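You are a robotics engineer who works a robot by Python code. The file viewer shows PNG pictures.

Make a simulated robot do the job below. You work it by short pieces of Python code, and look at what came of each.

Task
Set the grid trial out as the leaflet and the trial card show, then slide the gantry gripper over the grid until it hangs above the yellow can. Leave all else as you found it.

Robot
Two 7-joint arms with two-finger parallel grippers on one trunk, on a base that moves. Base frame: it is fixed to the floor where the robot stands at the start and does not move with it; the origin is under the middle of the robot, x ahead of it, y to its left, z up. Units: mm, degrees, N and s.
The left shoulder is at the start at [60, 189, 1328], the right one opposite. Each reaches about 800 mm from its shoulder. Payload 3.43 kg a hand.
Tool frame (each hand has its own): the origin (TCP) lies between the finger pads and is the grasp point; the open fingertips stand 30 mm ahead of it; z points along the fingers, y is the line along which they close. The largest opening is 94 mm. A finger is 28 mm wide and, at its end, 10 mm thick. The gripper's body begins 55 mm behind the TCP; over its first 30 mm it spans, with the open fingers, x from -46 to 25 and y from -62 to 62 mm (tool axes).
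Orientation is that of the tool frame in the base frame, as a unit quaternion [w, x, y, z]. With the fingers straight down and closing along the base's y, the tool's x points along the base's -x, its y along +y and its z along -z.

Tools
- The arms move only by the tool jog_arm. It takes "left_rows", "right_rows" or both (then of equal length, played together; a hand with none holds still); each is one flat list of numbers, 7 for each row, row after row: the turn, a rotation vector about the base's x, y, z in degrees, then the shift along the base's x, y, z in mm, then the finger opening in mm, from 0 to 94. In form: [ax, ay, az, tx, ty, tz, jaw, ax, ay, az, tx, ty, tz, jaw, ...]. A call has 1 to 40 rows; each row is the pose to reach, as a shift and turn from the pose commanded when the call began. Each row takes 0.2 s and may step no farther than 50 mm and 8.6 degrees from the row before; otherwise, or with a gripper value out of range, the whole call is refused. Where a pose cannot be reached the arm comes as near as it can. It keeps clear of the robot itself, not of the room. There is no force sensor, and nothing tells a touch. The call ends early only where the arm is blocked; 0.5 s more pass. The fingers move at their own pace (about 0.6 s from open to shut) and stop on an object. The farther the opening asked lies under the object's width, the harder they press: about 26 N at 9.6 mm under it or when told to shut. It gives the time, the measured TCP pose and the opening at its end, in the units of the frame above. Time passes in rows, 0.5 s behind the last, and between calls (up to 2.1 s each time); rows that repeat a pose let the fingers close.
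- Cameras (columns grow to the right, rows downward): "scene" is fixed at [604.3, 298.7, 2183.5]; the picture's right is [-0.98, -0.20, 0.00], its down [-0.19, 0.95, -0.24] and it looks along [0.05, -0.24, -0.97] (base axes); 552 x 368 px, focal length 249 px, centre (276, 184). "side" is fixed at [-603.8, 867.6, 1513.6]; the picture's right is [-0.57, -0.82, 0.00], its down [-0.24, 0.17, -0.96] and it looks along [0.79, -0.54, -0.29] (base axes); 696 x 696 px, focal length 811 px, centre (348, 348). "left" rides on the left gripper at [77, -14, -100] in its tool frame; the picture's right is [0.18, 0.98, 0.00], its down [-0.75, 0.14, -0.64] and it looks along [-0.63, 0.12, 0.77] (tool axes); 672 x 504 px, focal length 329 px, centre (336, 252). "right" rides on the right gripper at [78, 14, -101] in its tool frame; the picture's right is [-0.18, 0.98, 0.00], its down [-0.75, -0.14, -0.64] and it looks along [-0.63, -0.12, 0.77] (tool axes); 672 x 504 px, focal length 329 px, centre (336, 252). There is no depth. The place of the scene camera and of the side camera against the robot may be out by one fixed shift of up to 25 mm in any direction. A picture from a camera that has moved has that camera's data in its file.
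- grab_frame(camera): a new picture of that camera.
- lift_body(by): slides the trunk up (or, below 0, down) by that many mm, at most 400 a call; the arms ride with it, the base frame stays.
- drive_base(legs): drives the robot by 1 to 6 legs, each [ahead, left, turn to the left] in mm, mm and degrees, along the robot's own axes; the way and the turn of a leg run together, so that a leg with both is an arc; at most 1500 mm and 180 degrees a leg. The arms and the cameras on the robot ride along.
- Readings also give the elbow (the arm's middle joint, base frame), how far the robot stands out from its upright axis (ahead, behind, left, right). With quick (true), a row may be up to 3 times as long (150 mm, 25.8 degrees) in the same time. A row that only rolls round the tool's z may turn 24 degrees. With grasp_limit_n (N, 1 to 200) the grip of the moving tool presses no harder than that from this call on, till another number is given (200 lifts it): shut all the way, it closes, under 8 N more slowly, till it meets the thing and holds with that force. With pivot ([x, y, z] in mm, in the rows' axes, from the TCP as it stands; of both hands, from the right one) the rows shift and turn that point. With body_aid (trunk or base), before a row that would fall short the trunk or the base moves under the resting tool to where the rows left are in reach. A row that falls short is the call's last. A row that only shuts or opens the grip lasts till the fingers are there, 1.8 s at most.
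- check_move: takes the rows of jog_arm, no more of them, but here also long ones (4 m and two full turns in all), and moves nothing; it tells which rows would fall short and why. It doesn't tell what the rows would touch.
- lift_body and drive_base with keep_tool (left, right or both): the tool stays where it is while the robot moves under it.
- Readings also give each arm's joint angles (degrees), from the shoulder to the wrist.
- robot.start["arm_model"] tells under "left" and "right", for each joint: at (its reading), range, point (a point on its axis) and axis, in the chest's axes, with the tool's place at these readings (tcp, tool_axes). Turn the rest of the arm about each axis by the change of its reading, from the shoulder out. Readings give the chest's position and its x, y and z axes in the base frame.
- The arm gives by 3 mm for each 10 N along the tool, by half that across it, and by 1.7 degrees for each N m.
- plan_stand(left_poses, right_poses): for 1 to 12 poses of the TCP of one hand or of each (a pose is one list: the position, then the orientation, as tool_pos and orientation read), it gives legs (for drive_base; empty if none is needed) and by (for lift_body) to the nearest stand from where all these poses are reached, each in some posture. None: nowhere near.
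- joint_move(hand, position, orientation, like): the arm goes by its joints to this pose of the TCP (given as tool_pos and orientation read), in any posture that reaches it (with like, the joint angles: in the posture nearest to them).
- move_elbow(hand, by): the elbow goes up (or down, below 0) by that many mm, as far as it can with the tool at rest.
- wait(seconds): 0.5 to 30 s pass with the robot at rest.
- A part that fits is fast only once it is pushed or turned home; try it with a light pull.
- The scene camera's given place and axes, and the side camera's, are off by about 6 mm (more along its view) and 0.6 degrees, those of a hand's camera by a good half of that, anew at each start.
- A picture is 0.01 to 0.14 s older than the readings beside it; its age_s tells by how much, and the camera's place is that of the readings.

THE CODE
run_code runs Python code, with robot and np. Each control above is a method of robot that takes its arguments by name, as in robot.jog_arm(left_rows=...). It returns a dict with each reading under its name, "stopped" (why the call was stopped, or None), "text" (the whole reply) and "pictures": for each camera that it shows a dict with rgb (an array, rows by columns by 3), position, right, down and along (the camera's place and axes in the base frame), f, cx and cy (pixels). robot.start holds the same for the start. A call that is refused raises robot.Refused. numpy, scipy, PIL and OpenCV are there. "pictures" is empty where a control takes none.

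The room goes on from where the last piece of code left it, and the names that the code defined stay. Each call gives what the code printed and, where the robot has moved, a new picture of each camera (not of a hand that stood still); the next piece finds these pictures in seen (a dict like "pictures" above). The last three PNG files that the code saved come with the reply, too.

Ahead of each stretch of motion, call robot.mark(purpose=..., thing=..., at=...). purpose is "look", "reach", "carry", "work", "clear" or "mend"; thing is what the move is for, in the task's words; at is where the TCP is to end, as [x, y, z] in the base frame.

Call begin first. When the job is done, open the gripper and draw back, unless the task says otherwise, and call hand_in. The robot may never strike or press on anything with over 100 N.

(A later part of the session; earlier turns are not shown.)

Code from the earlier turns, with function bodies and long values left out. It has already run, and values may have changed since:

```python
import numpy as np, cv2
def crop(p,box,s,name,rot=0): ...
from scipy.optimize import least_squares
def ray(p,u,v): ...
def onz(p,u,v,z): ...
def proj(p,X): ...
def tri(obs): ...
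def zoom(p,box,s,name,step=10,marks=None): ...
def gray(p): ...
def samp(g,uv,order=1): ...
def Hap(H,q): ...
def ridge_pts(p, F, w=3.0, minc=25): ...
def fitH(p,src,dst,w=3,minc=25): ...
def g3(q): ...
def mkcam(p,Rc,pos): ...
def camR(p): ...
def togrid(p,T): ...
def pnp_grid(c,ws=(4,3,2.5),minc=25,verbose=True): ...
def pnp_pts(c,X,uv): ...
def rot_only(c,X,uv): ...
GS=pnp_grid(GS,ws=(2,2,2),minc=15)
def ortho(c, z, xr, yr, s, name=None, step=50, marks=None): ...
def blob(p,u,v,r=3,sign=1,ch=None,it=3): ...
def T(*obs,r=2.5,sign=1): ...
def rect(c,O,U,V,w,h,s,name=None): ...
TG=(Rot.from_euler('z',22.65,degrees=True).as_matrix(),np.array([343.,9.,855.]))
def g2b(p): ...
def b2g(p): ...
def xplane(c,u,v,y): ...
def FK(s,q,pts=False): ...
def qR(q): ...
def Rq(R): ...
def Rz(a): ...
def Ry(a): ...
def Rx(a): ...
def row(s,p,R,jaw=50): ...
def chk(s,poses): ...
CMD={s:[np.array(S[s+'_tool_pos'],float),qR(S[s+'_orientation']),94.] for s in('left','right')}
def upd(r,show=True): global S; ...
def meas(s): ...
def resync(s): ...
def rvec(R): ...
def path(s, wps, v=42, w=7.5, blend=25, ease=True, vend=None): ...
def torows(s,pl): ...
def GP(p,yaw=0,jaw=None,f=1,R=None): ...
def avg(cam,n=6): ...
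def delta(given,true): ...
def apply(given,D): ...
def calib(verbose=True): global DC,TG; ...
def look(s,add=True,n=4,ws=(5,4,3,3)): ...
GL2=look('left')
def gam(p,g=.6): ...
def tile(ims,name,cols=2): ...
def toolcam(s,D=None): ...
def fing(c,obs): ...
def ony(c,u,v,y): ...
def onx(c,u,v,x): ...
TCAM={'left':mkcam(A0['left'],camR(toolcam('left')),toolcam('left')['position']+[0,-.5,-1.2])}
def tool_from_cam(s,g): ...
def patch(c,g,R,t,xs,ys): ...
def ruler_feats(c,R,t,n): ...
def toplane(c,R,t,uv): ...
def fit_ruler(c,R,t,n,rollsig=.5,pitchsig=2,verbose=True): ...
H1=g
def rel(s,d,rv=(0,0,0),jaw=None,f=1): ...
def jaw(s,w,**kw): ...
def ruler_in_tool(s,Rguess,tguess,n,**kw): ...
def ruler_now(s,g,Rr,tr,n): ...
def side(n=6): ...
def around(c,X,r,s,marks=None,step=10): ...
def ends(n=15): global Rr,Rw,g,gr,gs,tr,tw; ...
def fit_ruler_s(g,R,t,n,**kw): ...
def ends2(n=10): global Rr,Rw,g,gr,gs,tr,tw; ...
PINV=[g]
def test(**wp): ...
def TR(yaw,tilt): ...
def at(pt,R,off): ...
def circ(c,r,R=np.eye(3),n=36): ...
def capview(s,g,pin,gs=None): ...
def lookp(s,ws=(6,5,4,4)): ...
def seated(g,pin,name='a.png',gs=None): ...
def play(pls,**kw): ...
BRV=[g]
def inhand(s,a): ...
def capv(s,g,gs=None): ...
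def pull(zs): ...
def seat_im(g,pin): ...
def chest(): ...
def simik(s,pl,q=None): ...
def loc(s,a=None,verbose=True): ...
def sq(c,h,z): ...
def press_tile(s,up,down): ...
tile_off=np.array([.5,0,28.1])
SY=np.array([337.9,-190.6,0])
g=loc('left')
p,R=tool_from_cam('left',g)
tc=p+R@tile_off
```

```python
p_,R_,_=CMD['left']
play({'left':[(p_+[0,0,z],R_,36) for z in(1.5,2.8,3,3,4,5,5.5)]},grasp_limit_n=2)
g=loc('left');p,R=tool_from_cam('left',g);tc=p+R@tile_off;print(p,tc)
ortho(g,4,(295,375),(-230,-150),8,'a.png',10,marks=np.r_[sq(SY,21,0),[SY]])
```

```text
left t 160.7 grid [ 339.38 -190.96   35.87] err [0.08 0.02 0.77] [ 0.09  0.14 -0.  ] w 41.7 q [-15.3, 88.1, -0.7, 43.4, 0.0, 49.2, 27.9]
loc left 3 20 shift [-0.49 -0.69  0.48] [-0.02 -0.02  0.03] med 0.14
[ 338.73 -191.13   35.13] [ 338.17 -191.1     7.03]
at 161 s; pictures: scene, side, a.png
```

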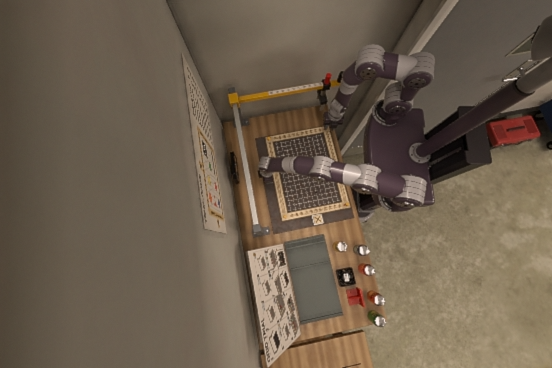

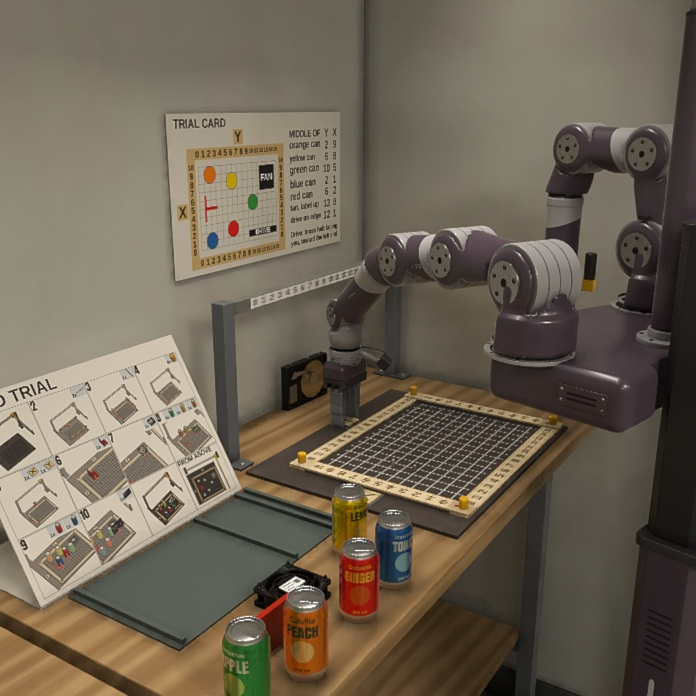

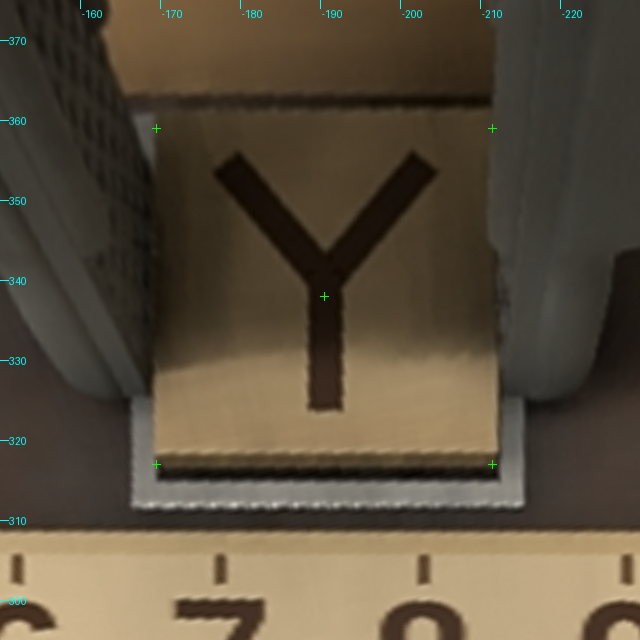

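```python
p_,R_,_=CMD['left'];b=TG[0]@np.array([-.2,.4,0])
play({'left':[(p_+b*k+[0,0,z],R_,28) for z,k in((0,0),(3,0),(7,.5),(9,1),(7,1),(4,1),(1,1),(-.6,1))]},grasp_limit_n=200)
g=loc('left');p,R=tool_from_cam('left',g);tc=p+R@tile_off;print(p,tc)
ortho(g,tc[2],(295,375),(-230,-150),8,'a.png',10,marks=np.r_[sq(tc,21,0),[tc]])
```

```text
left t 162.9 grid [ 339.23 -191.33   35.47] err [ 0.42 -0.67  0.97] [ 0.06  0.25 -0.  ] w 41.2 q [-15.4, 88.3, -0.7, 43.1, -0.1, 49.5, 28.0]
loc left 3 20 shift [-0.59 -0.67  0.4 ] [-0.01 -0.01  0.04] med 0.19
[ 338.45 -191.28   34.66] [ 337.85 -191.22    6.57]
at 163 s; pictures: scene, side, a.png
```

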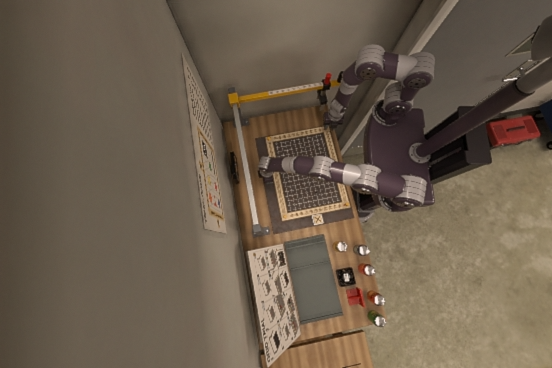

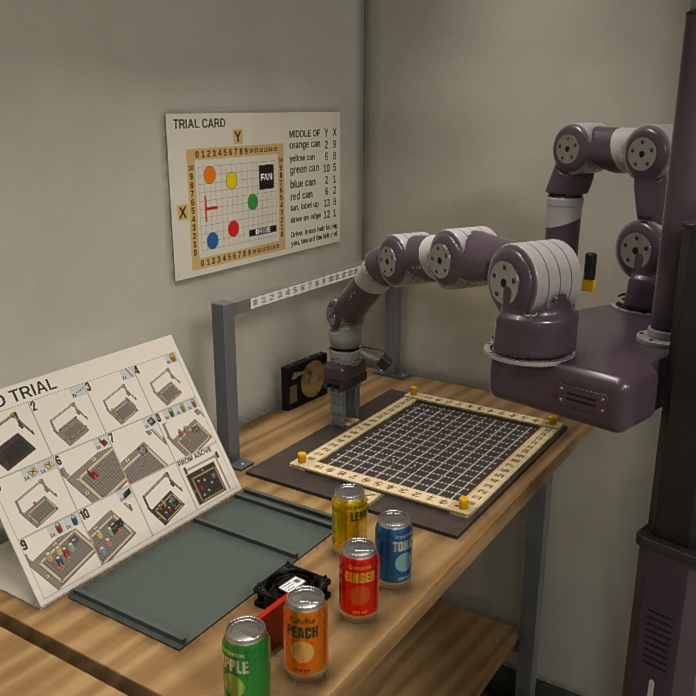

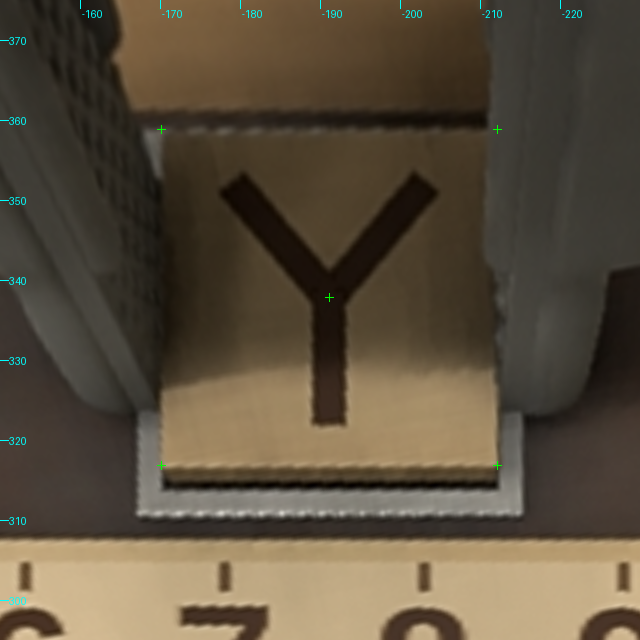

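```python
play({'left':path('left',[rel('left',[.05,.6,-.6],f=.02),rel('left',[.05,.6,-7.2],f=.06)])})
g1=loc('left');p,R=tool_from_cam('left',g1);print(p,p+R@tile_off)
p_,R_,_=CMD['left']
play({'left':[(p_+[0,0,z],R_,36) for z in(.5,1.5,2.5,3,3.5,4.5,5.5,6)]},grasp_limit_n=1)
g=loc('left');p,R=tool_from_cam('left',g);print(p,p+R@tile_off)
tile([ortho(c,4,(300,370),(-225,-155),9,None,10,marks=np.r_[sq(SY,21,0),[SY]]) for c in(g1,g)],'a.png')
```

```text
left t 164.2 grid [ 339.75 -191.11   32.27] err [ 1.01 -0.84  4.97] [-0.  0. -0.] w 41.2 q [-15.3, 89.3, -1.0, 42.0, 0.0, 49.7, 27.8]
loc left 3 20 shift [-0.6  -0.97 -0.51] [-0.01 -0.    0.09] med 0.22
[ 339.17 -190.94   32.47] [ 338.66 -190.95    4.37]
left t 165.9 grid [ 338.27 -189.73   33.57] err [-0.89 -0.14  0.27] [ 0.04 -0.22 -0.11] w 41.8 q [-15.4, 87.4, 0.0, 44.2, -0.2, 48.1, 28.0]
loc left 3 20 shift [-1.39 -0.39  0.99] [-0.03 -0.01 -0.07] med 0.26
[ 337.74 -190.44   33.21] [ 337.32 -190.43    5.1 ]
at 166 s; pictures: scene, side, a.png
```

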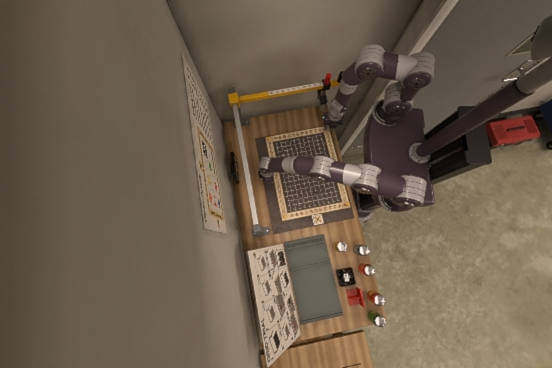

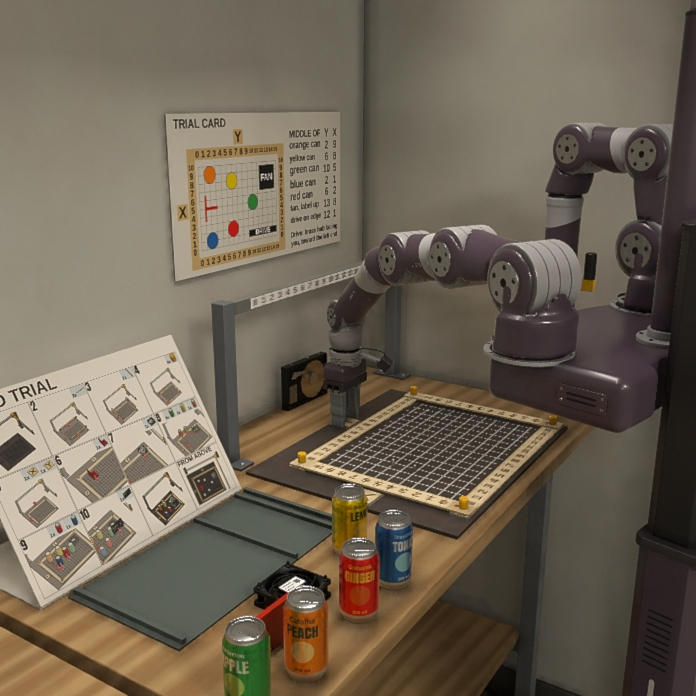

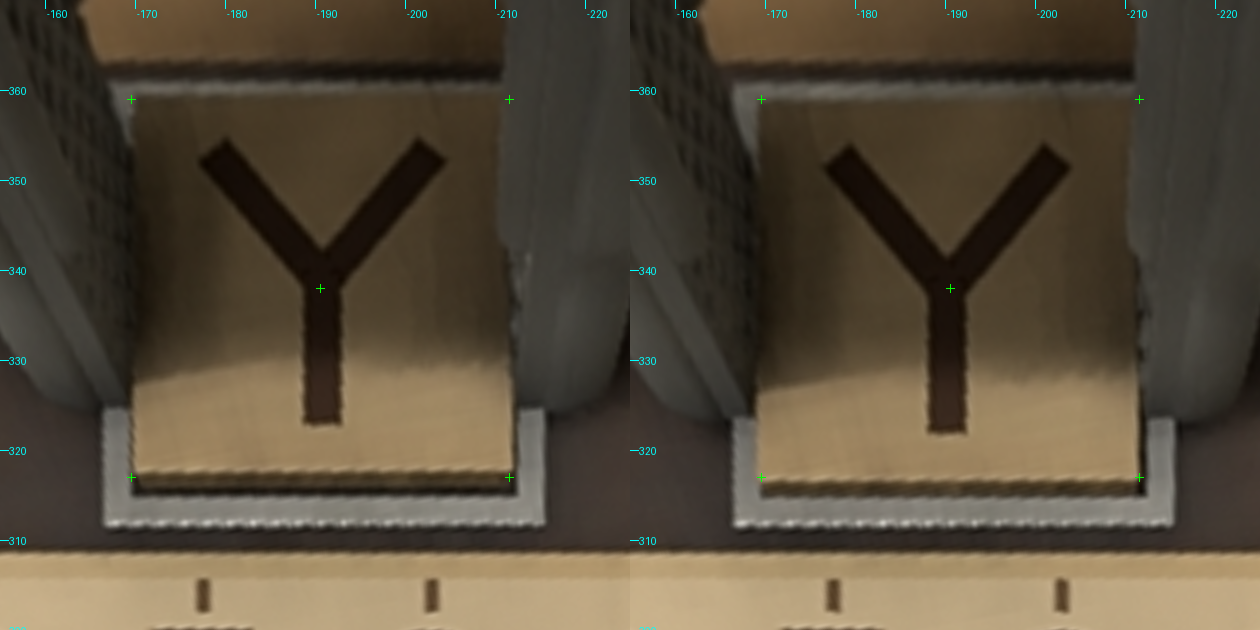

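```python
robot.mark(purpose='clear',thing='Y tile',at=g2b(SY+[0,0,65]).tolist())
jaw('left',50,grasp_limit_n=200)
g=loc('left');gs=side()
tile([ortho(g,4,(300,370),(-225,-155),8,None,10,marks=np.r_[sq(SY,21,0),[SY]])]+[zoom(gam(c,.7),(70,20,180,190),4,None) for c in PINV[:2]],'a.png',3)
zoom(gam(BRV[0],.8),(0,0,290,190),5,'b.png',10)
tile([zoom(gam(H1,.8),(435,245,575,355),6,None),zoom(gam(GS,.7),(245,580,305,670),8,None)],'c.png')
```

```text
left t 166.7 grid [ 338.48 -189.49   34.87] err [-0.79  0.16  1.57] [ 0.13 -0.09 -0.11] w 49.8 q [-15.3, 87.5, -0.1, 44.0, -0.2, 48.4, 28.0]
loc left 3 20 shift [-0.96 -0.68 -0.5 ] [-0.    0.    0.06] med 0.21
at 167 s; pictures: scene, left, side, a.png, b.png, c.png
```

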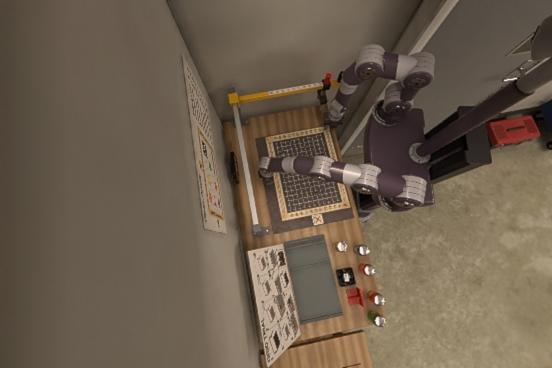

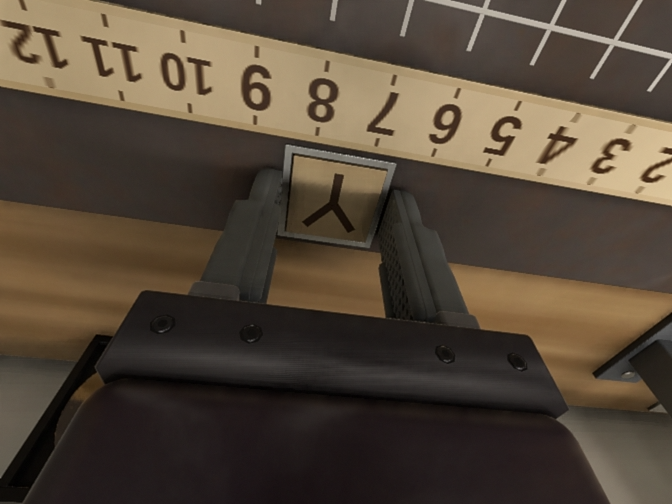

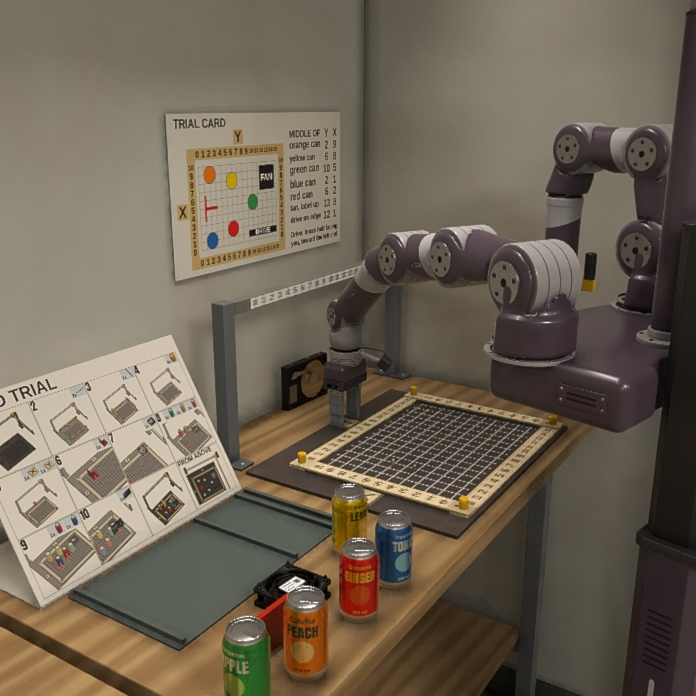

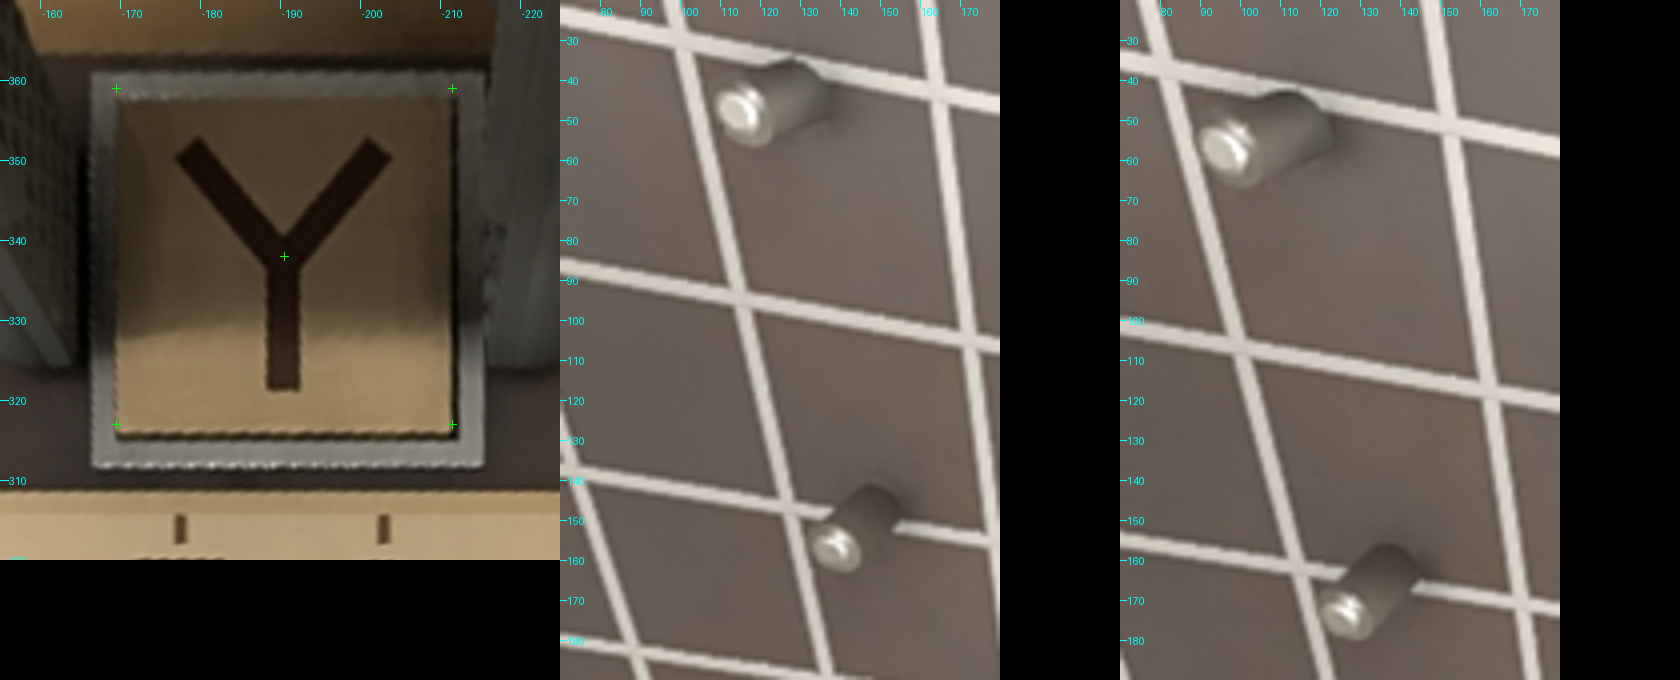

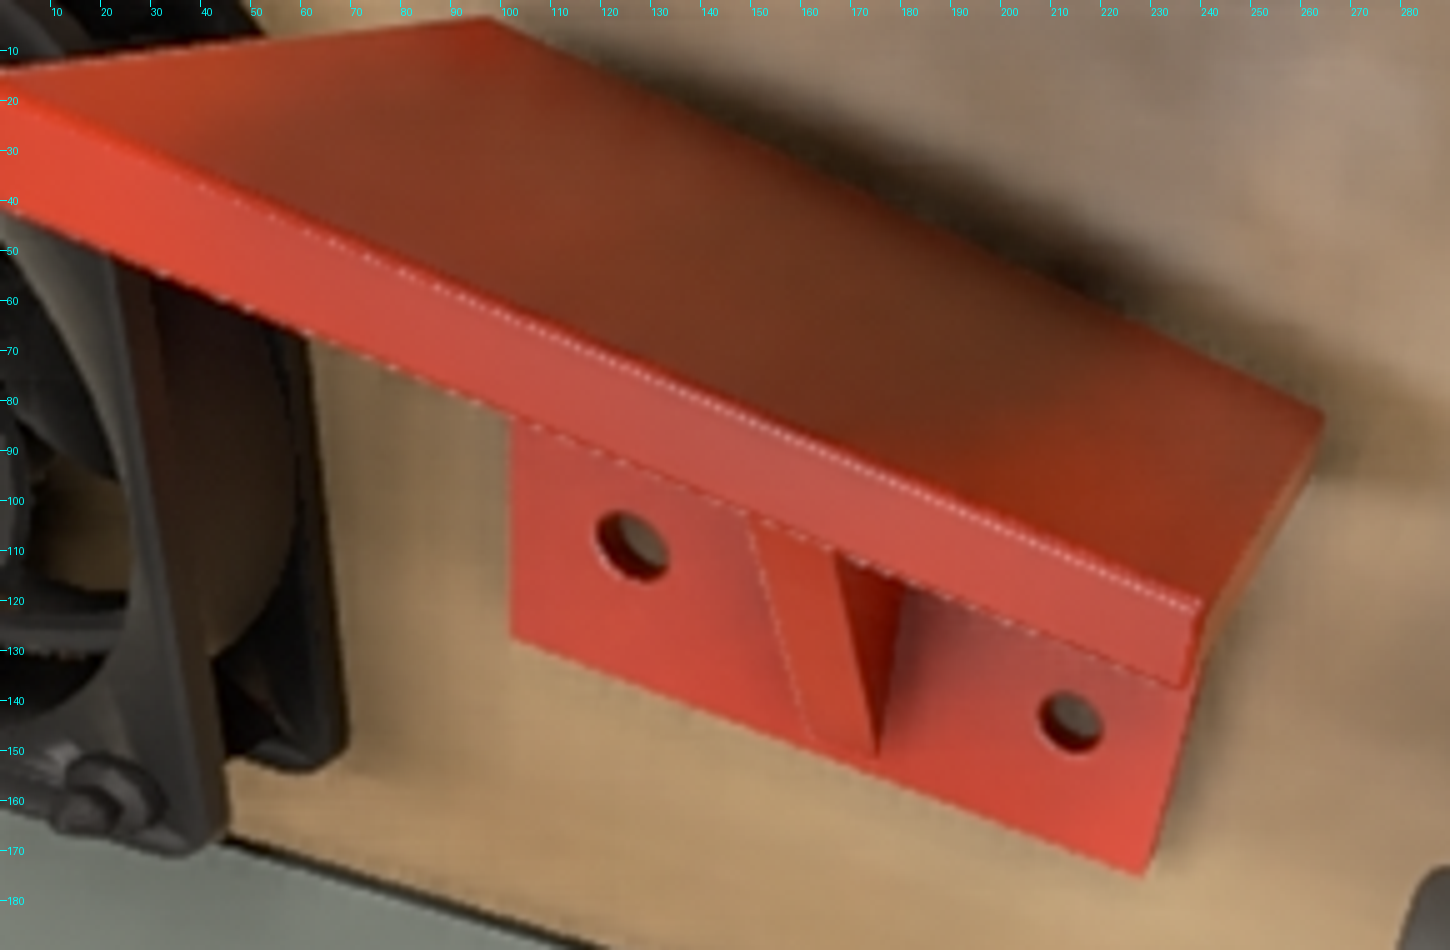

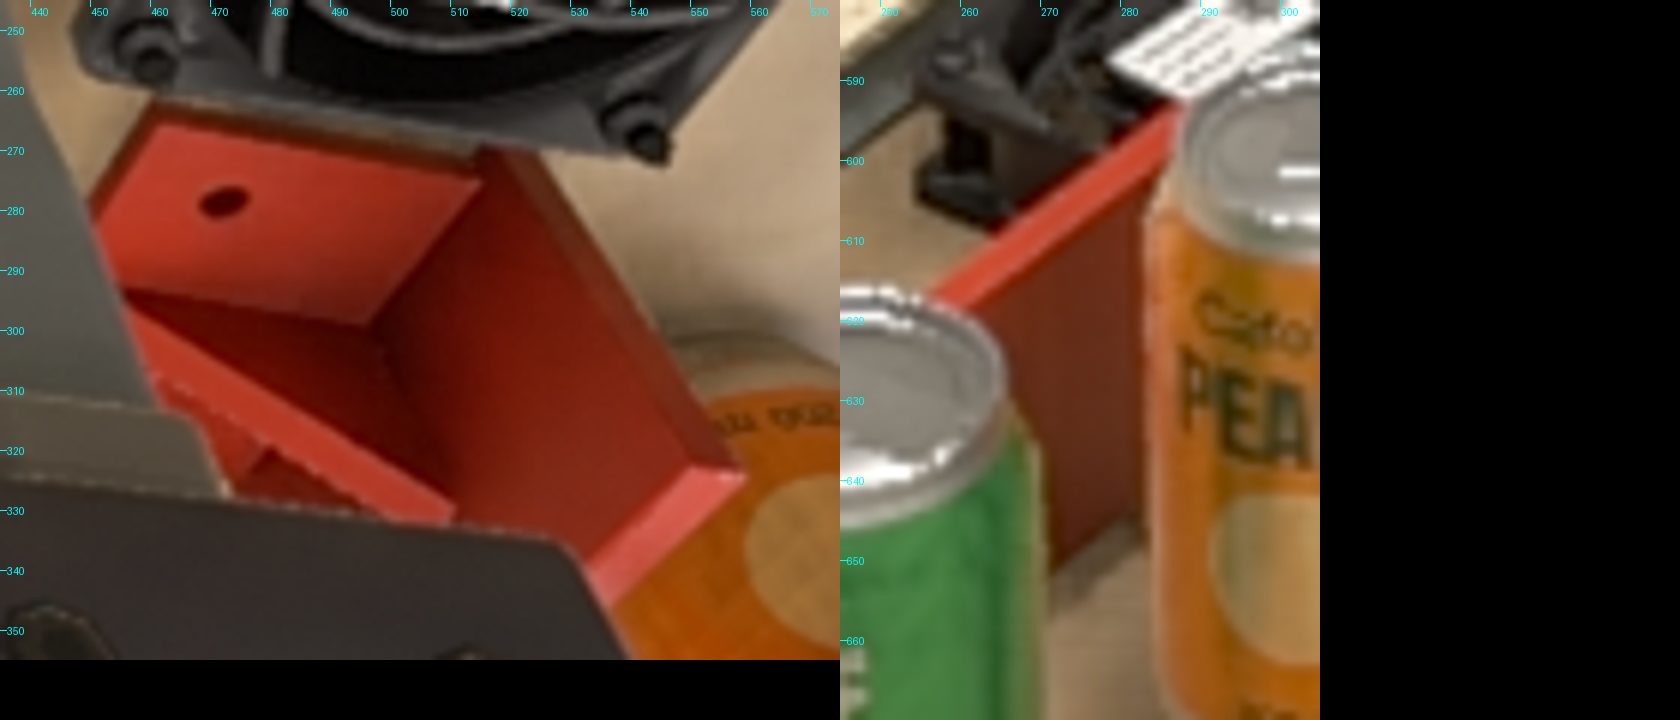

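```python
H1c=mkcam(H1,camR(H1),H1['position']+[.55,-1,-1.55]);Bc=mkcam(BRV[0],camR(BRV[0]),BRV[0]['position']+[.5,-2.4,0])
def bpts(m):
    W,L,H,tp,tb,hu,hv,gz=m
    return dict(h1=[hu,-hv,tb],h2=[hu,hv,tb],f1=[L,-W/2,tb],f2=[L,W/2,tb],b1=[0,-W/2,0],b2=[0,W/2,0],t2o=[0,W/2,H],t2i=[tp,W/2,H],t1o=[0,-W/2,H],t1i=[tp,-W/2,H],i1=[tp,-W/2,tb],g=[tp,-4,gz])
oB=dict(h1=(126.7,109.3),h2=(214.3,144.3),f1=(102,127.3),f2=(229,175.5),b1=(98,3),b2=(265,83),t2o=(240.5,120.5),t2i=(236.5,137.7))
oH=dict(h1=(472.3,278.6),f1=(461.3,265.4),i1=(515.2,275.2),t1i=(550.3,322.3),t1o=(559.5,324.3),g=(510.5,329.5))
def res(x):
    P_=bpts(x[4:12]);Rb=Rz(x[3]);B2=mkcam(Bc,camR(Bc),Bc['position']+x[12:15])
    return np.concatenate([proj(B2,Rb@P_[k]+x[:3])-v for k,v in oB.items()]+[proj(H1c,Rb@P_[k]+x[:3])-v for k,v in oH.items()]+[x[12:15]/2])
so=least_squares(res,[15,468,-7.5,0,76,62,60,6,5,45,23,40,0,0,0]);print(so.x,np.abs(so.fun).max());BM=so.x[4:12];BP=so.x[:4]
for a,b in(((114.3,48),(96.7,57.8)),((139,157.5),(126.5,173.3))): print('pin top',tri([(PINV[0],*a),(PINV[1],*b),(GL2,*blob(GL2,*proj(GL2,[104 if a[1]<100 else 149.5,-64.6,12.5]),2.5))]))
ortho(GS,93.5,(-90,100),(190,610),3.5,'a.png',10,marks=np.r_[tuple(circ([x,y,0],24,n=16) for x,y in((61.5,226.2),(-35,261.4),(-33.6,352),(-42.3,484.6),(-20.3,567.7)))])
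```

```text
[ 13.91 472.7   -0.69  -3.72  74.46  59.8   50.93   8.44  -1.8   43.02  23.06  31.39  -0.26  -0.23  -0.1 ] 3.8194646505157266
pin top (array([104.  , -64.79,  13.25]), [[0.3, -0.0], [-0.5, -0.4], [-0.1, 0.1]])
pin top (array([150.11, -64.65,  12.53]), [[0.0, -0.4], [0.0, 0.6], [0.0, -0.1]])
at 167 s; pictures: a.png
```

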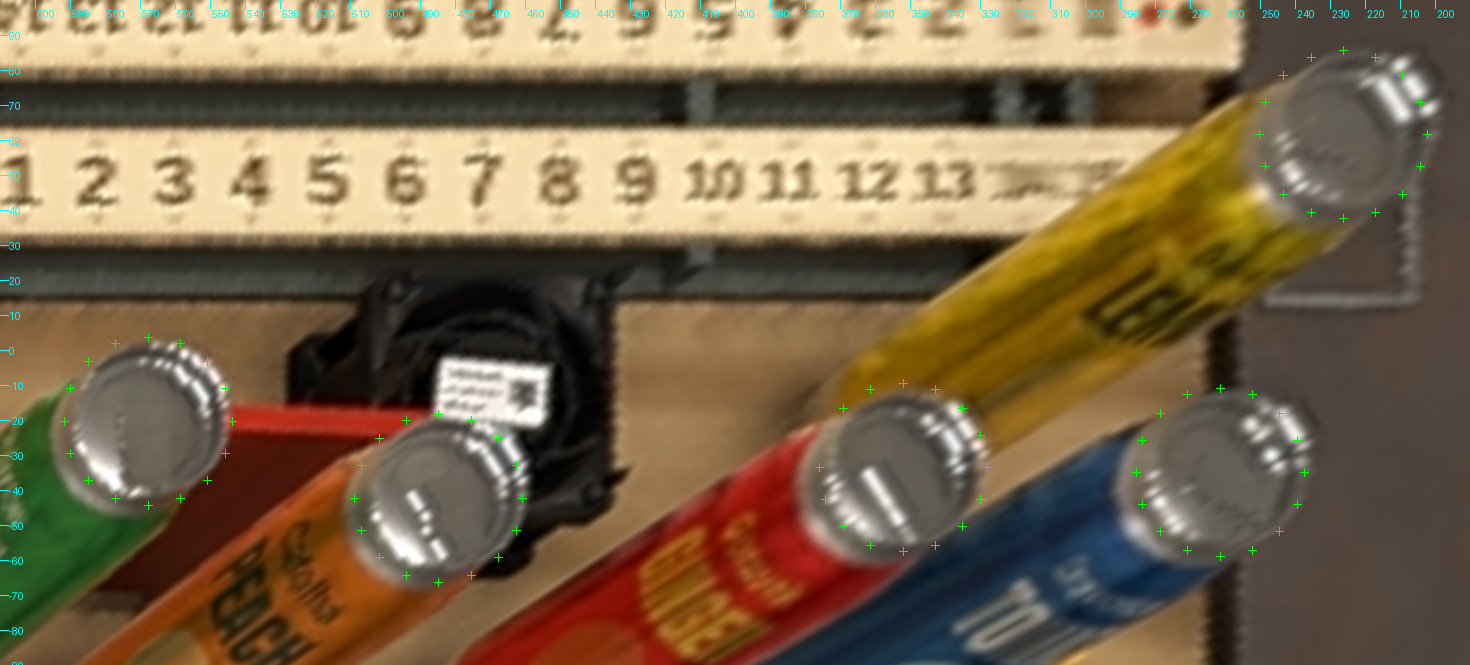

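```python
def bpts(m):
    W,L,H,tp,tb,hu,hv,gz,Wb=m
    return dict(h1=[hu,-hv,tb],h2=[hu,hv,tb],f1=[L,-Wb/2,tb],f2=[L,Wb/2,tb],b1=[0,-W/2,0],b2=[0,W/2,0],t2o=[0,W/2,H],t2i=[tp,W/2,H],t1o=[0,-W/2,H],t1i=[tp,-W/2,H],i1=[tp,-Wb/2,tb],g=[tp,-4,gz])
def res(x):
    P_=bpts(x[4:13]);Rb=Rz(x[3]);B2=mkcam(Bc,camR(Bc),Bc['position']+x[13:16])
    return np.concatenate([proj(B2,Rb@P_[k]+x[:3])-v for k,v in oB.items()]+[proj(H1c,Rb@P_[k]+x[:3])-v for k,v in oH.items()]+[x[13:16]/2,[(x[2]+7.5)*2]])
so=least_squares(res,[15,468,-7.5,0,76,62,60,6,5,45,23,40,70,0,0,0]);print(so.x,so.fun.round(1));BM=so.x[4:13];BP=so.x[:4]
```

```text
[ 15.43 471.56  -7.45  -2.53  79.12  57.63  58.87   7.43   5.56  41.64  23.09  38.81  70.03  -0.16   0.53   0.47] [ 0.1 -0.2  0.   0.  -0.  -0.1 -0.2  0.1 -0.1  0.2  0.2 -0.6  0.4  0.2 -0.3  0.3 -0.3 -0.1  0.   0.   0.3  0.  -0.2  0.3 -0.3 -0.3  0.6 -0.3 -0.1  0.3  0.2
  0.1]
at 167 s; pictures: none, as the robot has not moved
```

```python
Rb=Rz(BP[3]);BG=Rb@[BM[3]/2,0,BM[2]]+BP[:3];print(BG)
robot.mark(purpose='reach',thing='red bracket',at=g2b(BG+[0,0,15]).tolist())
play({'left':path('left',[rel('left',[-3,0,30],f=.6),GP([270,0,105],20,40),GP([170,280,135],62,24),GP(BG+[15,-15,75],86,22),GP(BG+[0,0,50],90+BP[3],22,.6)],blend=30)})
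g=look('left',add=False);print(tool_from_cam('left',g)[0])
def bedges():
    W,L,H,tp,tb,hu,hv,gz,Wb=BM;E=[]
    for sg in(-1,1):
        E+=[([0,sg*W/2,H],[tp,sg*W/2,H]),([tp,sg*W/2,0],[tp,sg*W/2,H]),([0,sg*W/2,0],[0,sg*W/2,H]),([tp,sg*Wb/2,tb],[L,sg*Wb/2,tb])]
    E+=[([0,-W/2,H],[0,W/2,H]),([tp,-W/2,H],[tp,W/2,H]),([L,-Wb/2,tb],[L,Wb/2,tb])]
    P_=[np.array(a)+(np.array(b)-a)*k for a,b in E for k in np.linspace(0,1,6)]
    return np.r_[P_,circ([hu,hv,tb],3.7,n=8),circ([hu,-hv,tb],3.7,n=8)]
zoom(gam(g,.8),(180,60,420,320),5,'a.png',20,proj(g,bedges()@Rb.T+BP[:3]))
```

```text
[ 19.14 471.39  51.42]
left t 172.2 grid [ 19.02 471.39 105.06] err [-0.12 -0.05  3.64] [-0.26  0.04 -0.21] w 22.7 q [80.7, 51.2, 18.5, 83.7, 0.2, 26.8, 18.9]
[ 17.51 472.29 103.67]
at 172 s; pictures: scene, left, side, a.png
```

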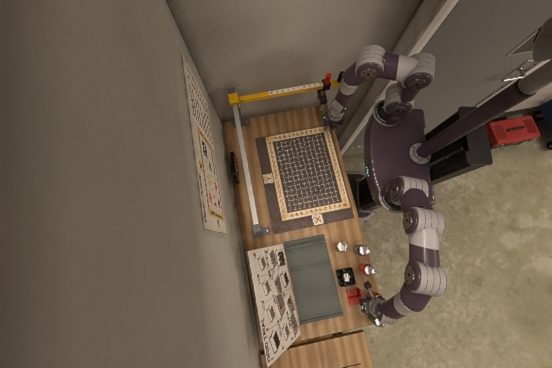

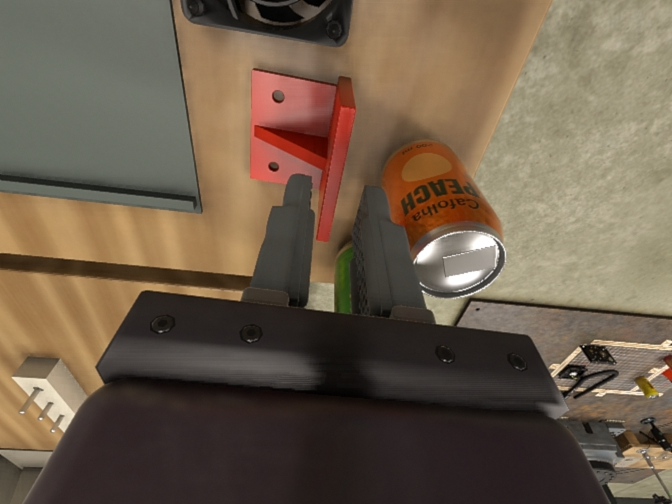

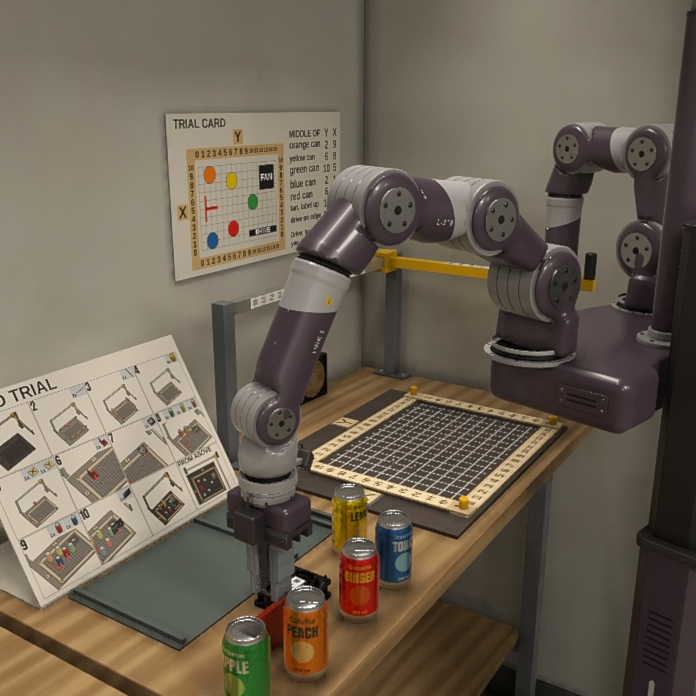

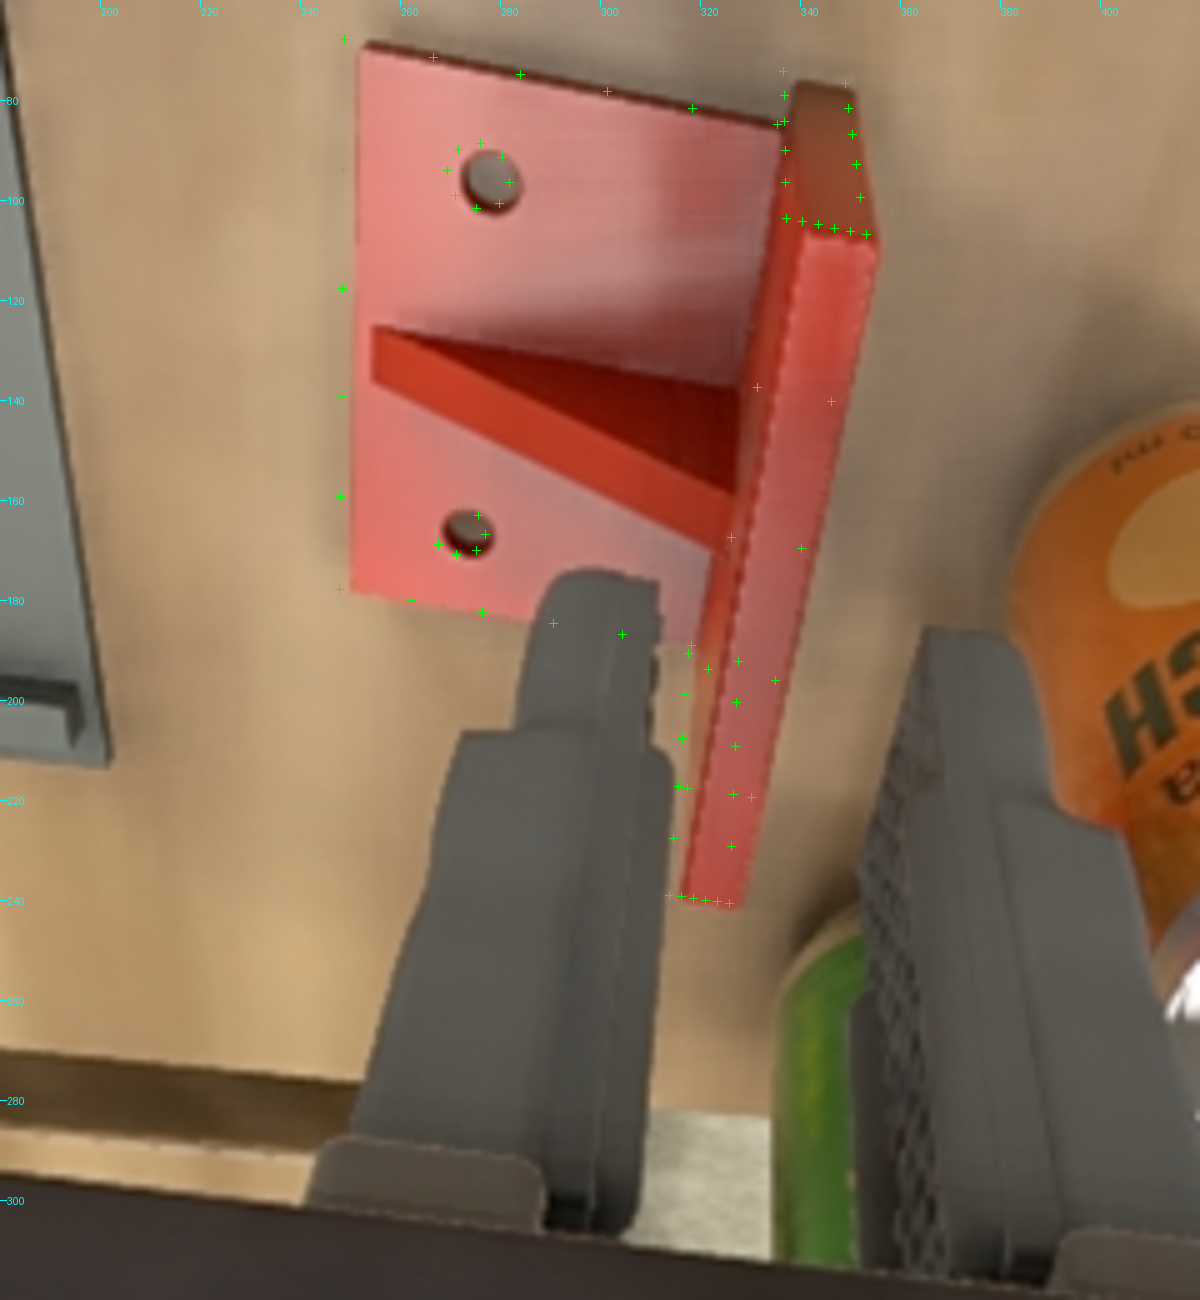

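```python
oG=dict(h1=(278.3,96.4),h2=(273.8,166.6),f1=(252.2,70.2),f2=(250.1,178.2),t1i=(340.7,106.7),t1o=(355.8,108.8),t2i=(316.4,240.2),t2o=(328.4,241.8),b1=(351,77.5),i1=(336.2,85.8))
BH=g
def res(x):
    P_=bpts(x[4:13]);Rb=Rz(x[3]);B2=mkcam(Bc,camR(Bc),Bc['position']+x[13:16]);H2=mkcam(H1c,camR(H1c),H1c['position']+x[16:19])
    return np.concatenate([proj(B2,Rb@P_[k]+x[:3])-v for k,v in oB.items()]+[proj(H2,Rb@P_[k]+x[:3])-v for k,v in oH.items()]+[proj(g,Rb@P_[k]+x[:3])-v for k,v in oG.items()]+[x[13:19]/5,[(x[10]-23)*20]])
so=least_squares(res,np.r_[BP,BM,np.zeros(6)]);print(so.x,abs(so.fun).max());BM=so.x[4:13];BP=so.x[:4]
Rb=Rz(BP[3]);BG=Rb@[BM[3]/2,0,BM[2]]+BP[:3];p,R=tool_from_cam('left',g);d=BG+[0,0,15]-p;rv=-rvec(R@TR(90+BP[3],0).T);print(d,rv)
play({'left':path('left',[rel('left',d*[1,1,.4],rv,f=.4),rel('left',d,rv,f=.4)])})
jaw('left',0)
a=avg('left',4);c=mkcam(a,camR(TCAM['left']),TCAM['left']['position'])
Rbt=TR(90,0).T;tbt=np.array([0,0,15.])-Rbt@[BM[3]/2,0,BM[2]]
zoom(gam(c,.8),(200,60,420,320),5,'a.png',20,proj(c,bedges()@Rbt.T+tbt))
```

```text
[ 14.06 472.06  -7.59  -2.47  78.9   57.4   59.2    7.37   5.54  41.55  23.    38.99  69.68  -1.3    0.86  -0.25  -1.34   0.54   0.08] 1.375623644704433
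[  0.23  -0.39 -37.05] [0.24 0.05 0.24]
left t 173.3 grid [ 20.16 469.72  63.66] err [ 1.22 -0.88 -0.7 ] [ 0.14 -0.23  0.06] w 22.7 q [80.4, 56.9, 19.6, 80.1, 0.0, 23.2, 19.9]
left t 173.9 grid [ 18.3  470.72  63.76] err [-0.88 -0.68 -0.6 ] [ 0.11 -0.08  0.06] w 7.6 q [80.5, 56.9, 19.6, 80.1, -0.1, 23.2, 19.9]
at 174 s; pictures: scene, left, side, a.png
```

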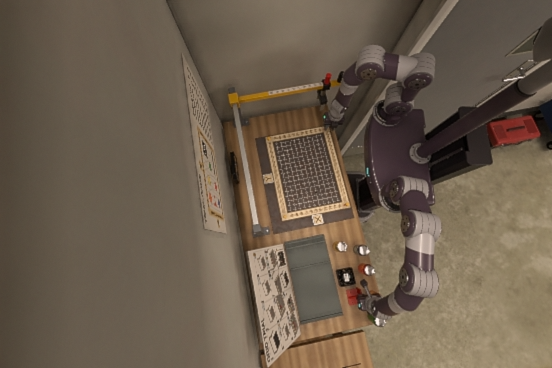

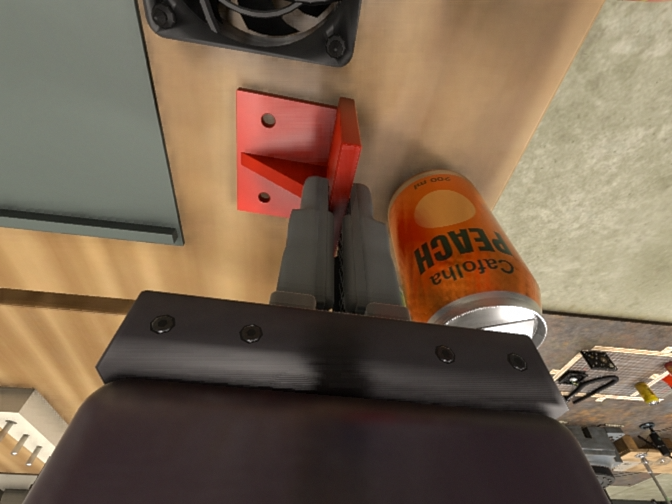

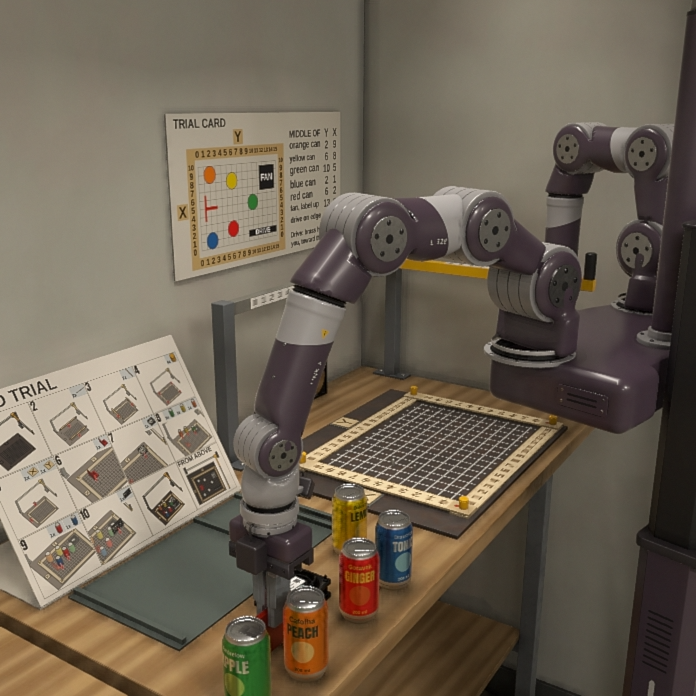

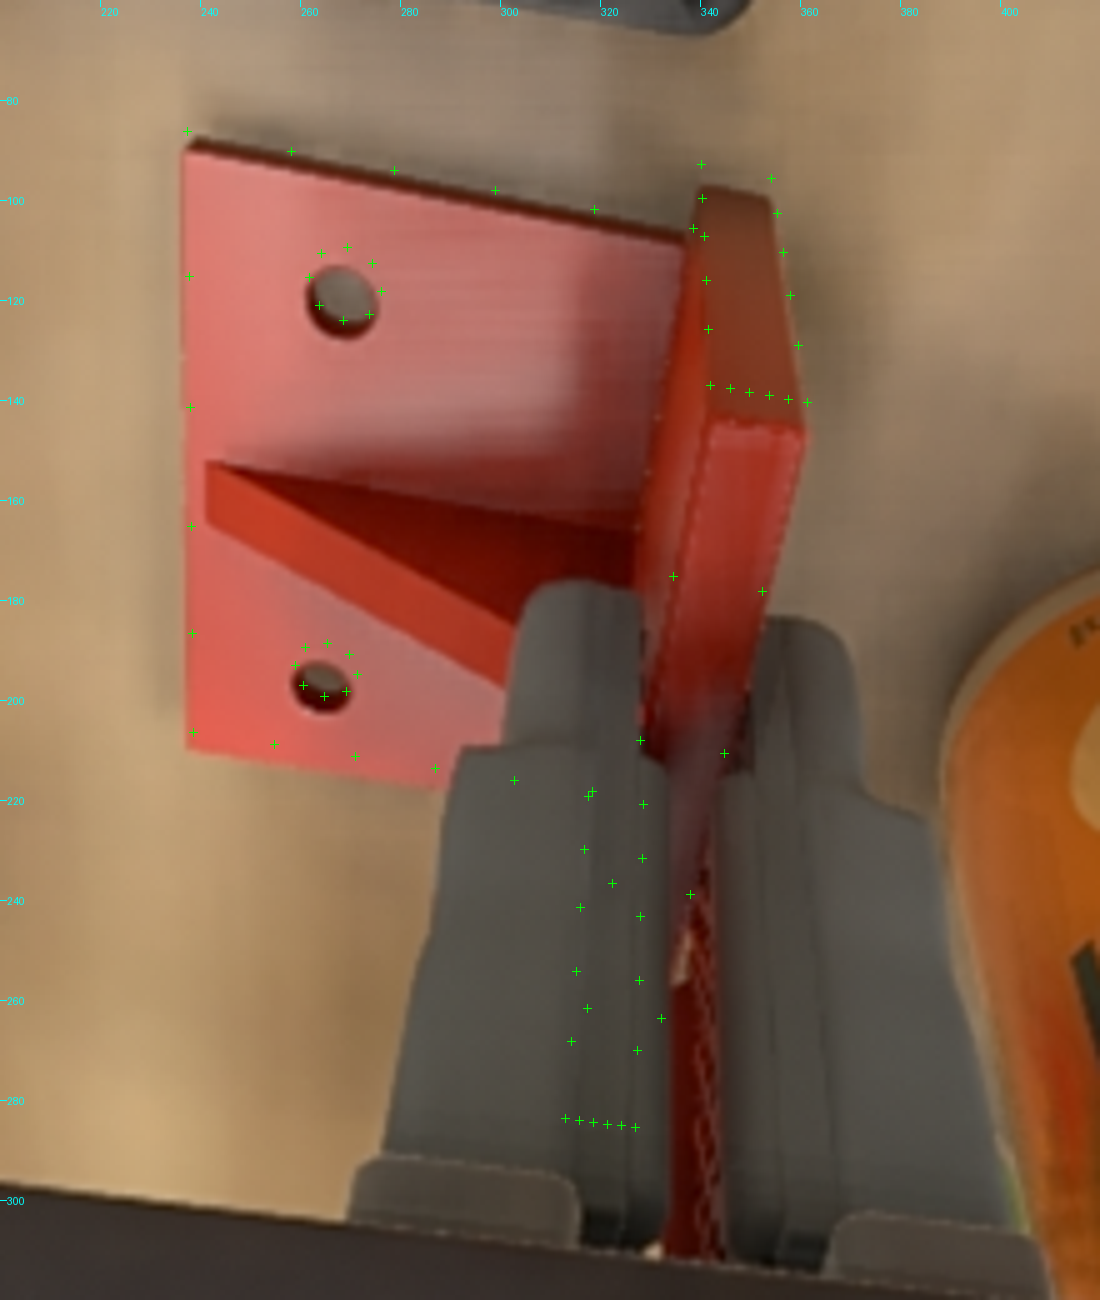

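```python
robot.mark(purpose='carry',thing='red bracket',at=g2b([127,-26.8,72]).tolist())
play({'left':path('left',[rel('left',[3,0,45],f=.6),GP([75,445,135],80,0),GP([180,270,130],50,0),GP([165,60,115],8,0),GP([129,-22,102],0,0),GP([127.5,-26.8,91],0,0,.5)],blend=30)})
g=loc('left');p,R=tool_from_cam('left',g);print(p)
tile([zoom(gam(g,.8),(228,80,368,160),8,None),zoom(gam(g,.8),(228,150,368,230),8,None)],'a.png',1)
```

```text
left t 178.8 grid [127.61 -28.59  90.37] err [ 0.8  -1.61 -0.63] [ 0.09  0.14 -0.  ] w 7.7 q [-6.4, 32.7, 38.9, 107.3, -4.6, 1.1, 23.6]
loc left 107 12 shift [ 0.23  0.63 -0.34] [-0.03  0.14 -0.01] med 0.17
[127.05 -27.86  89.07]
at 179 s; pictures: scene, left, side, a.png
```

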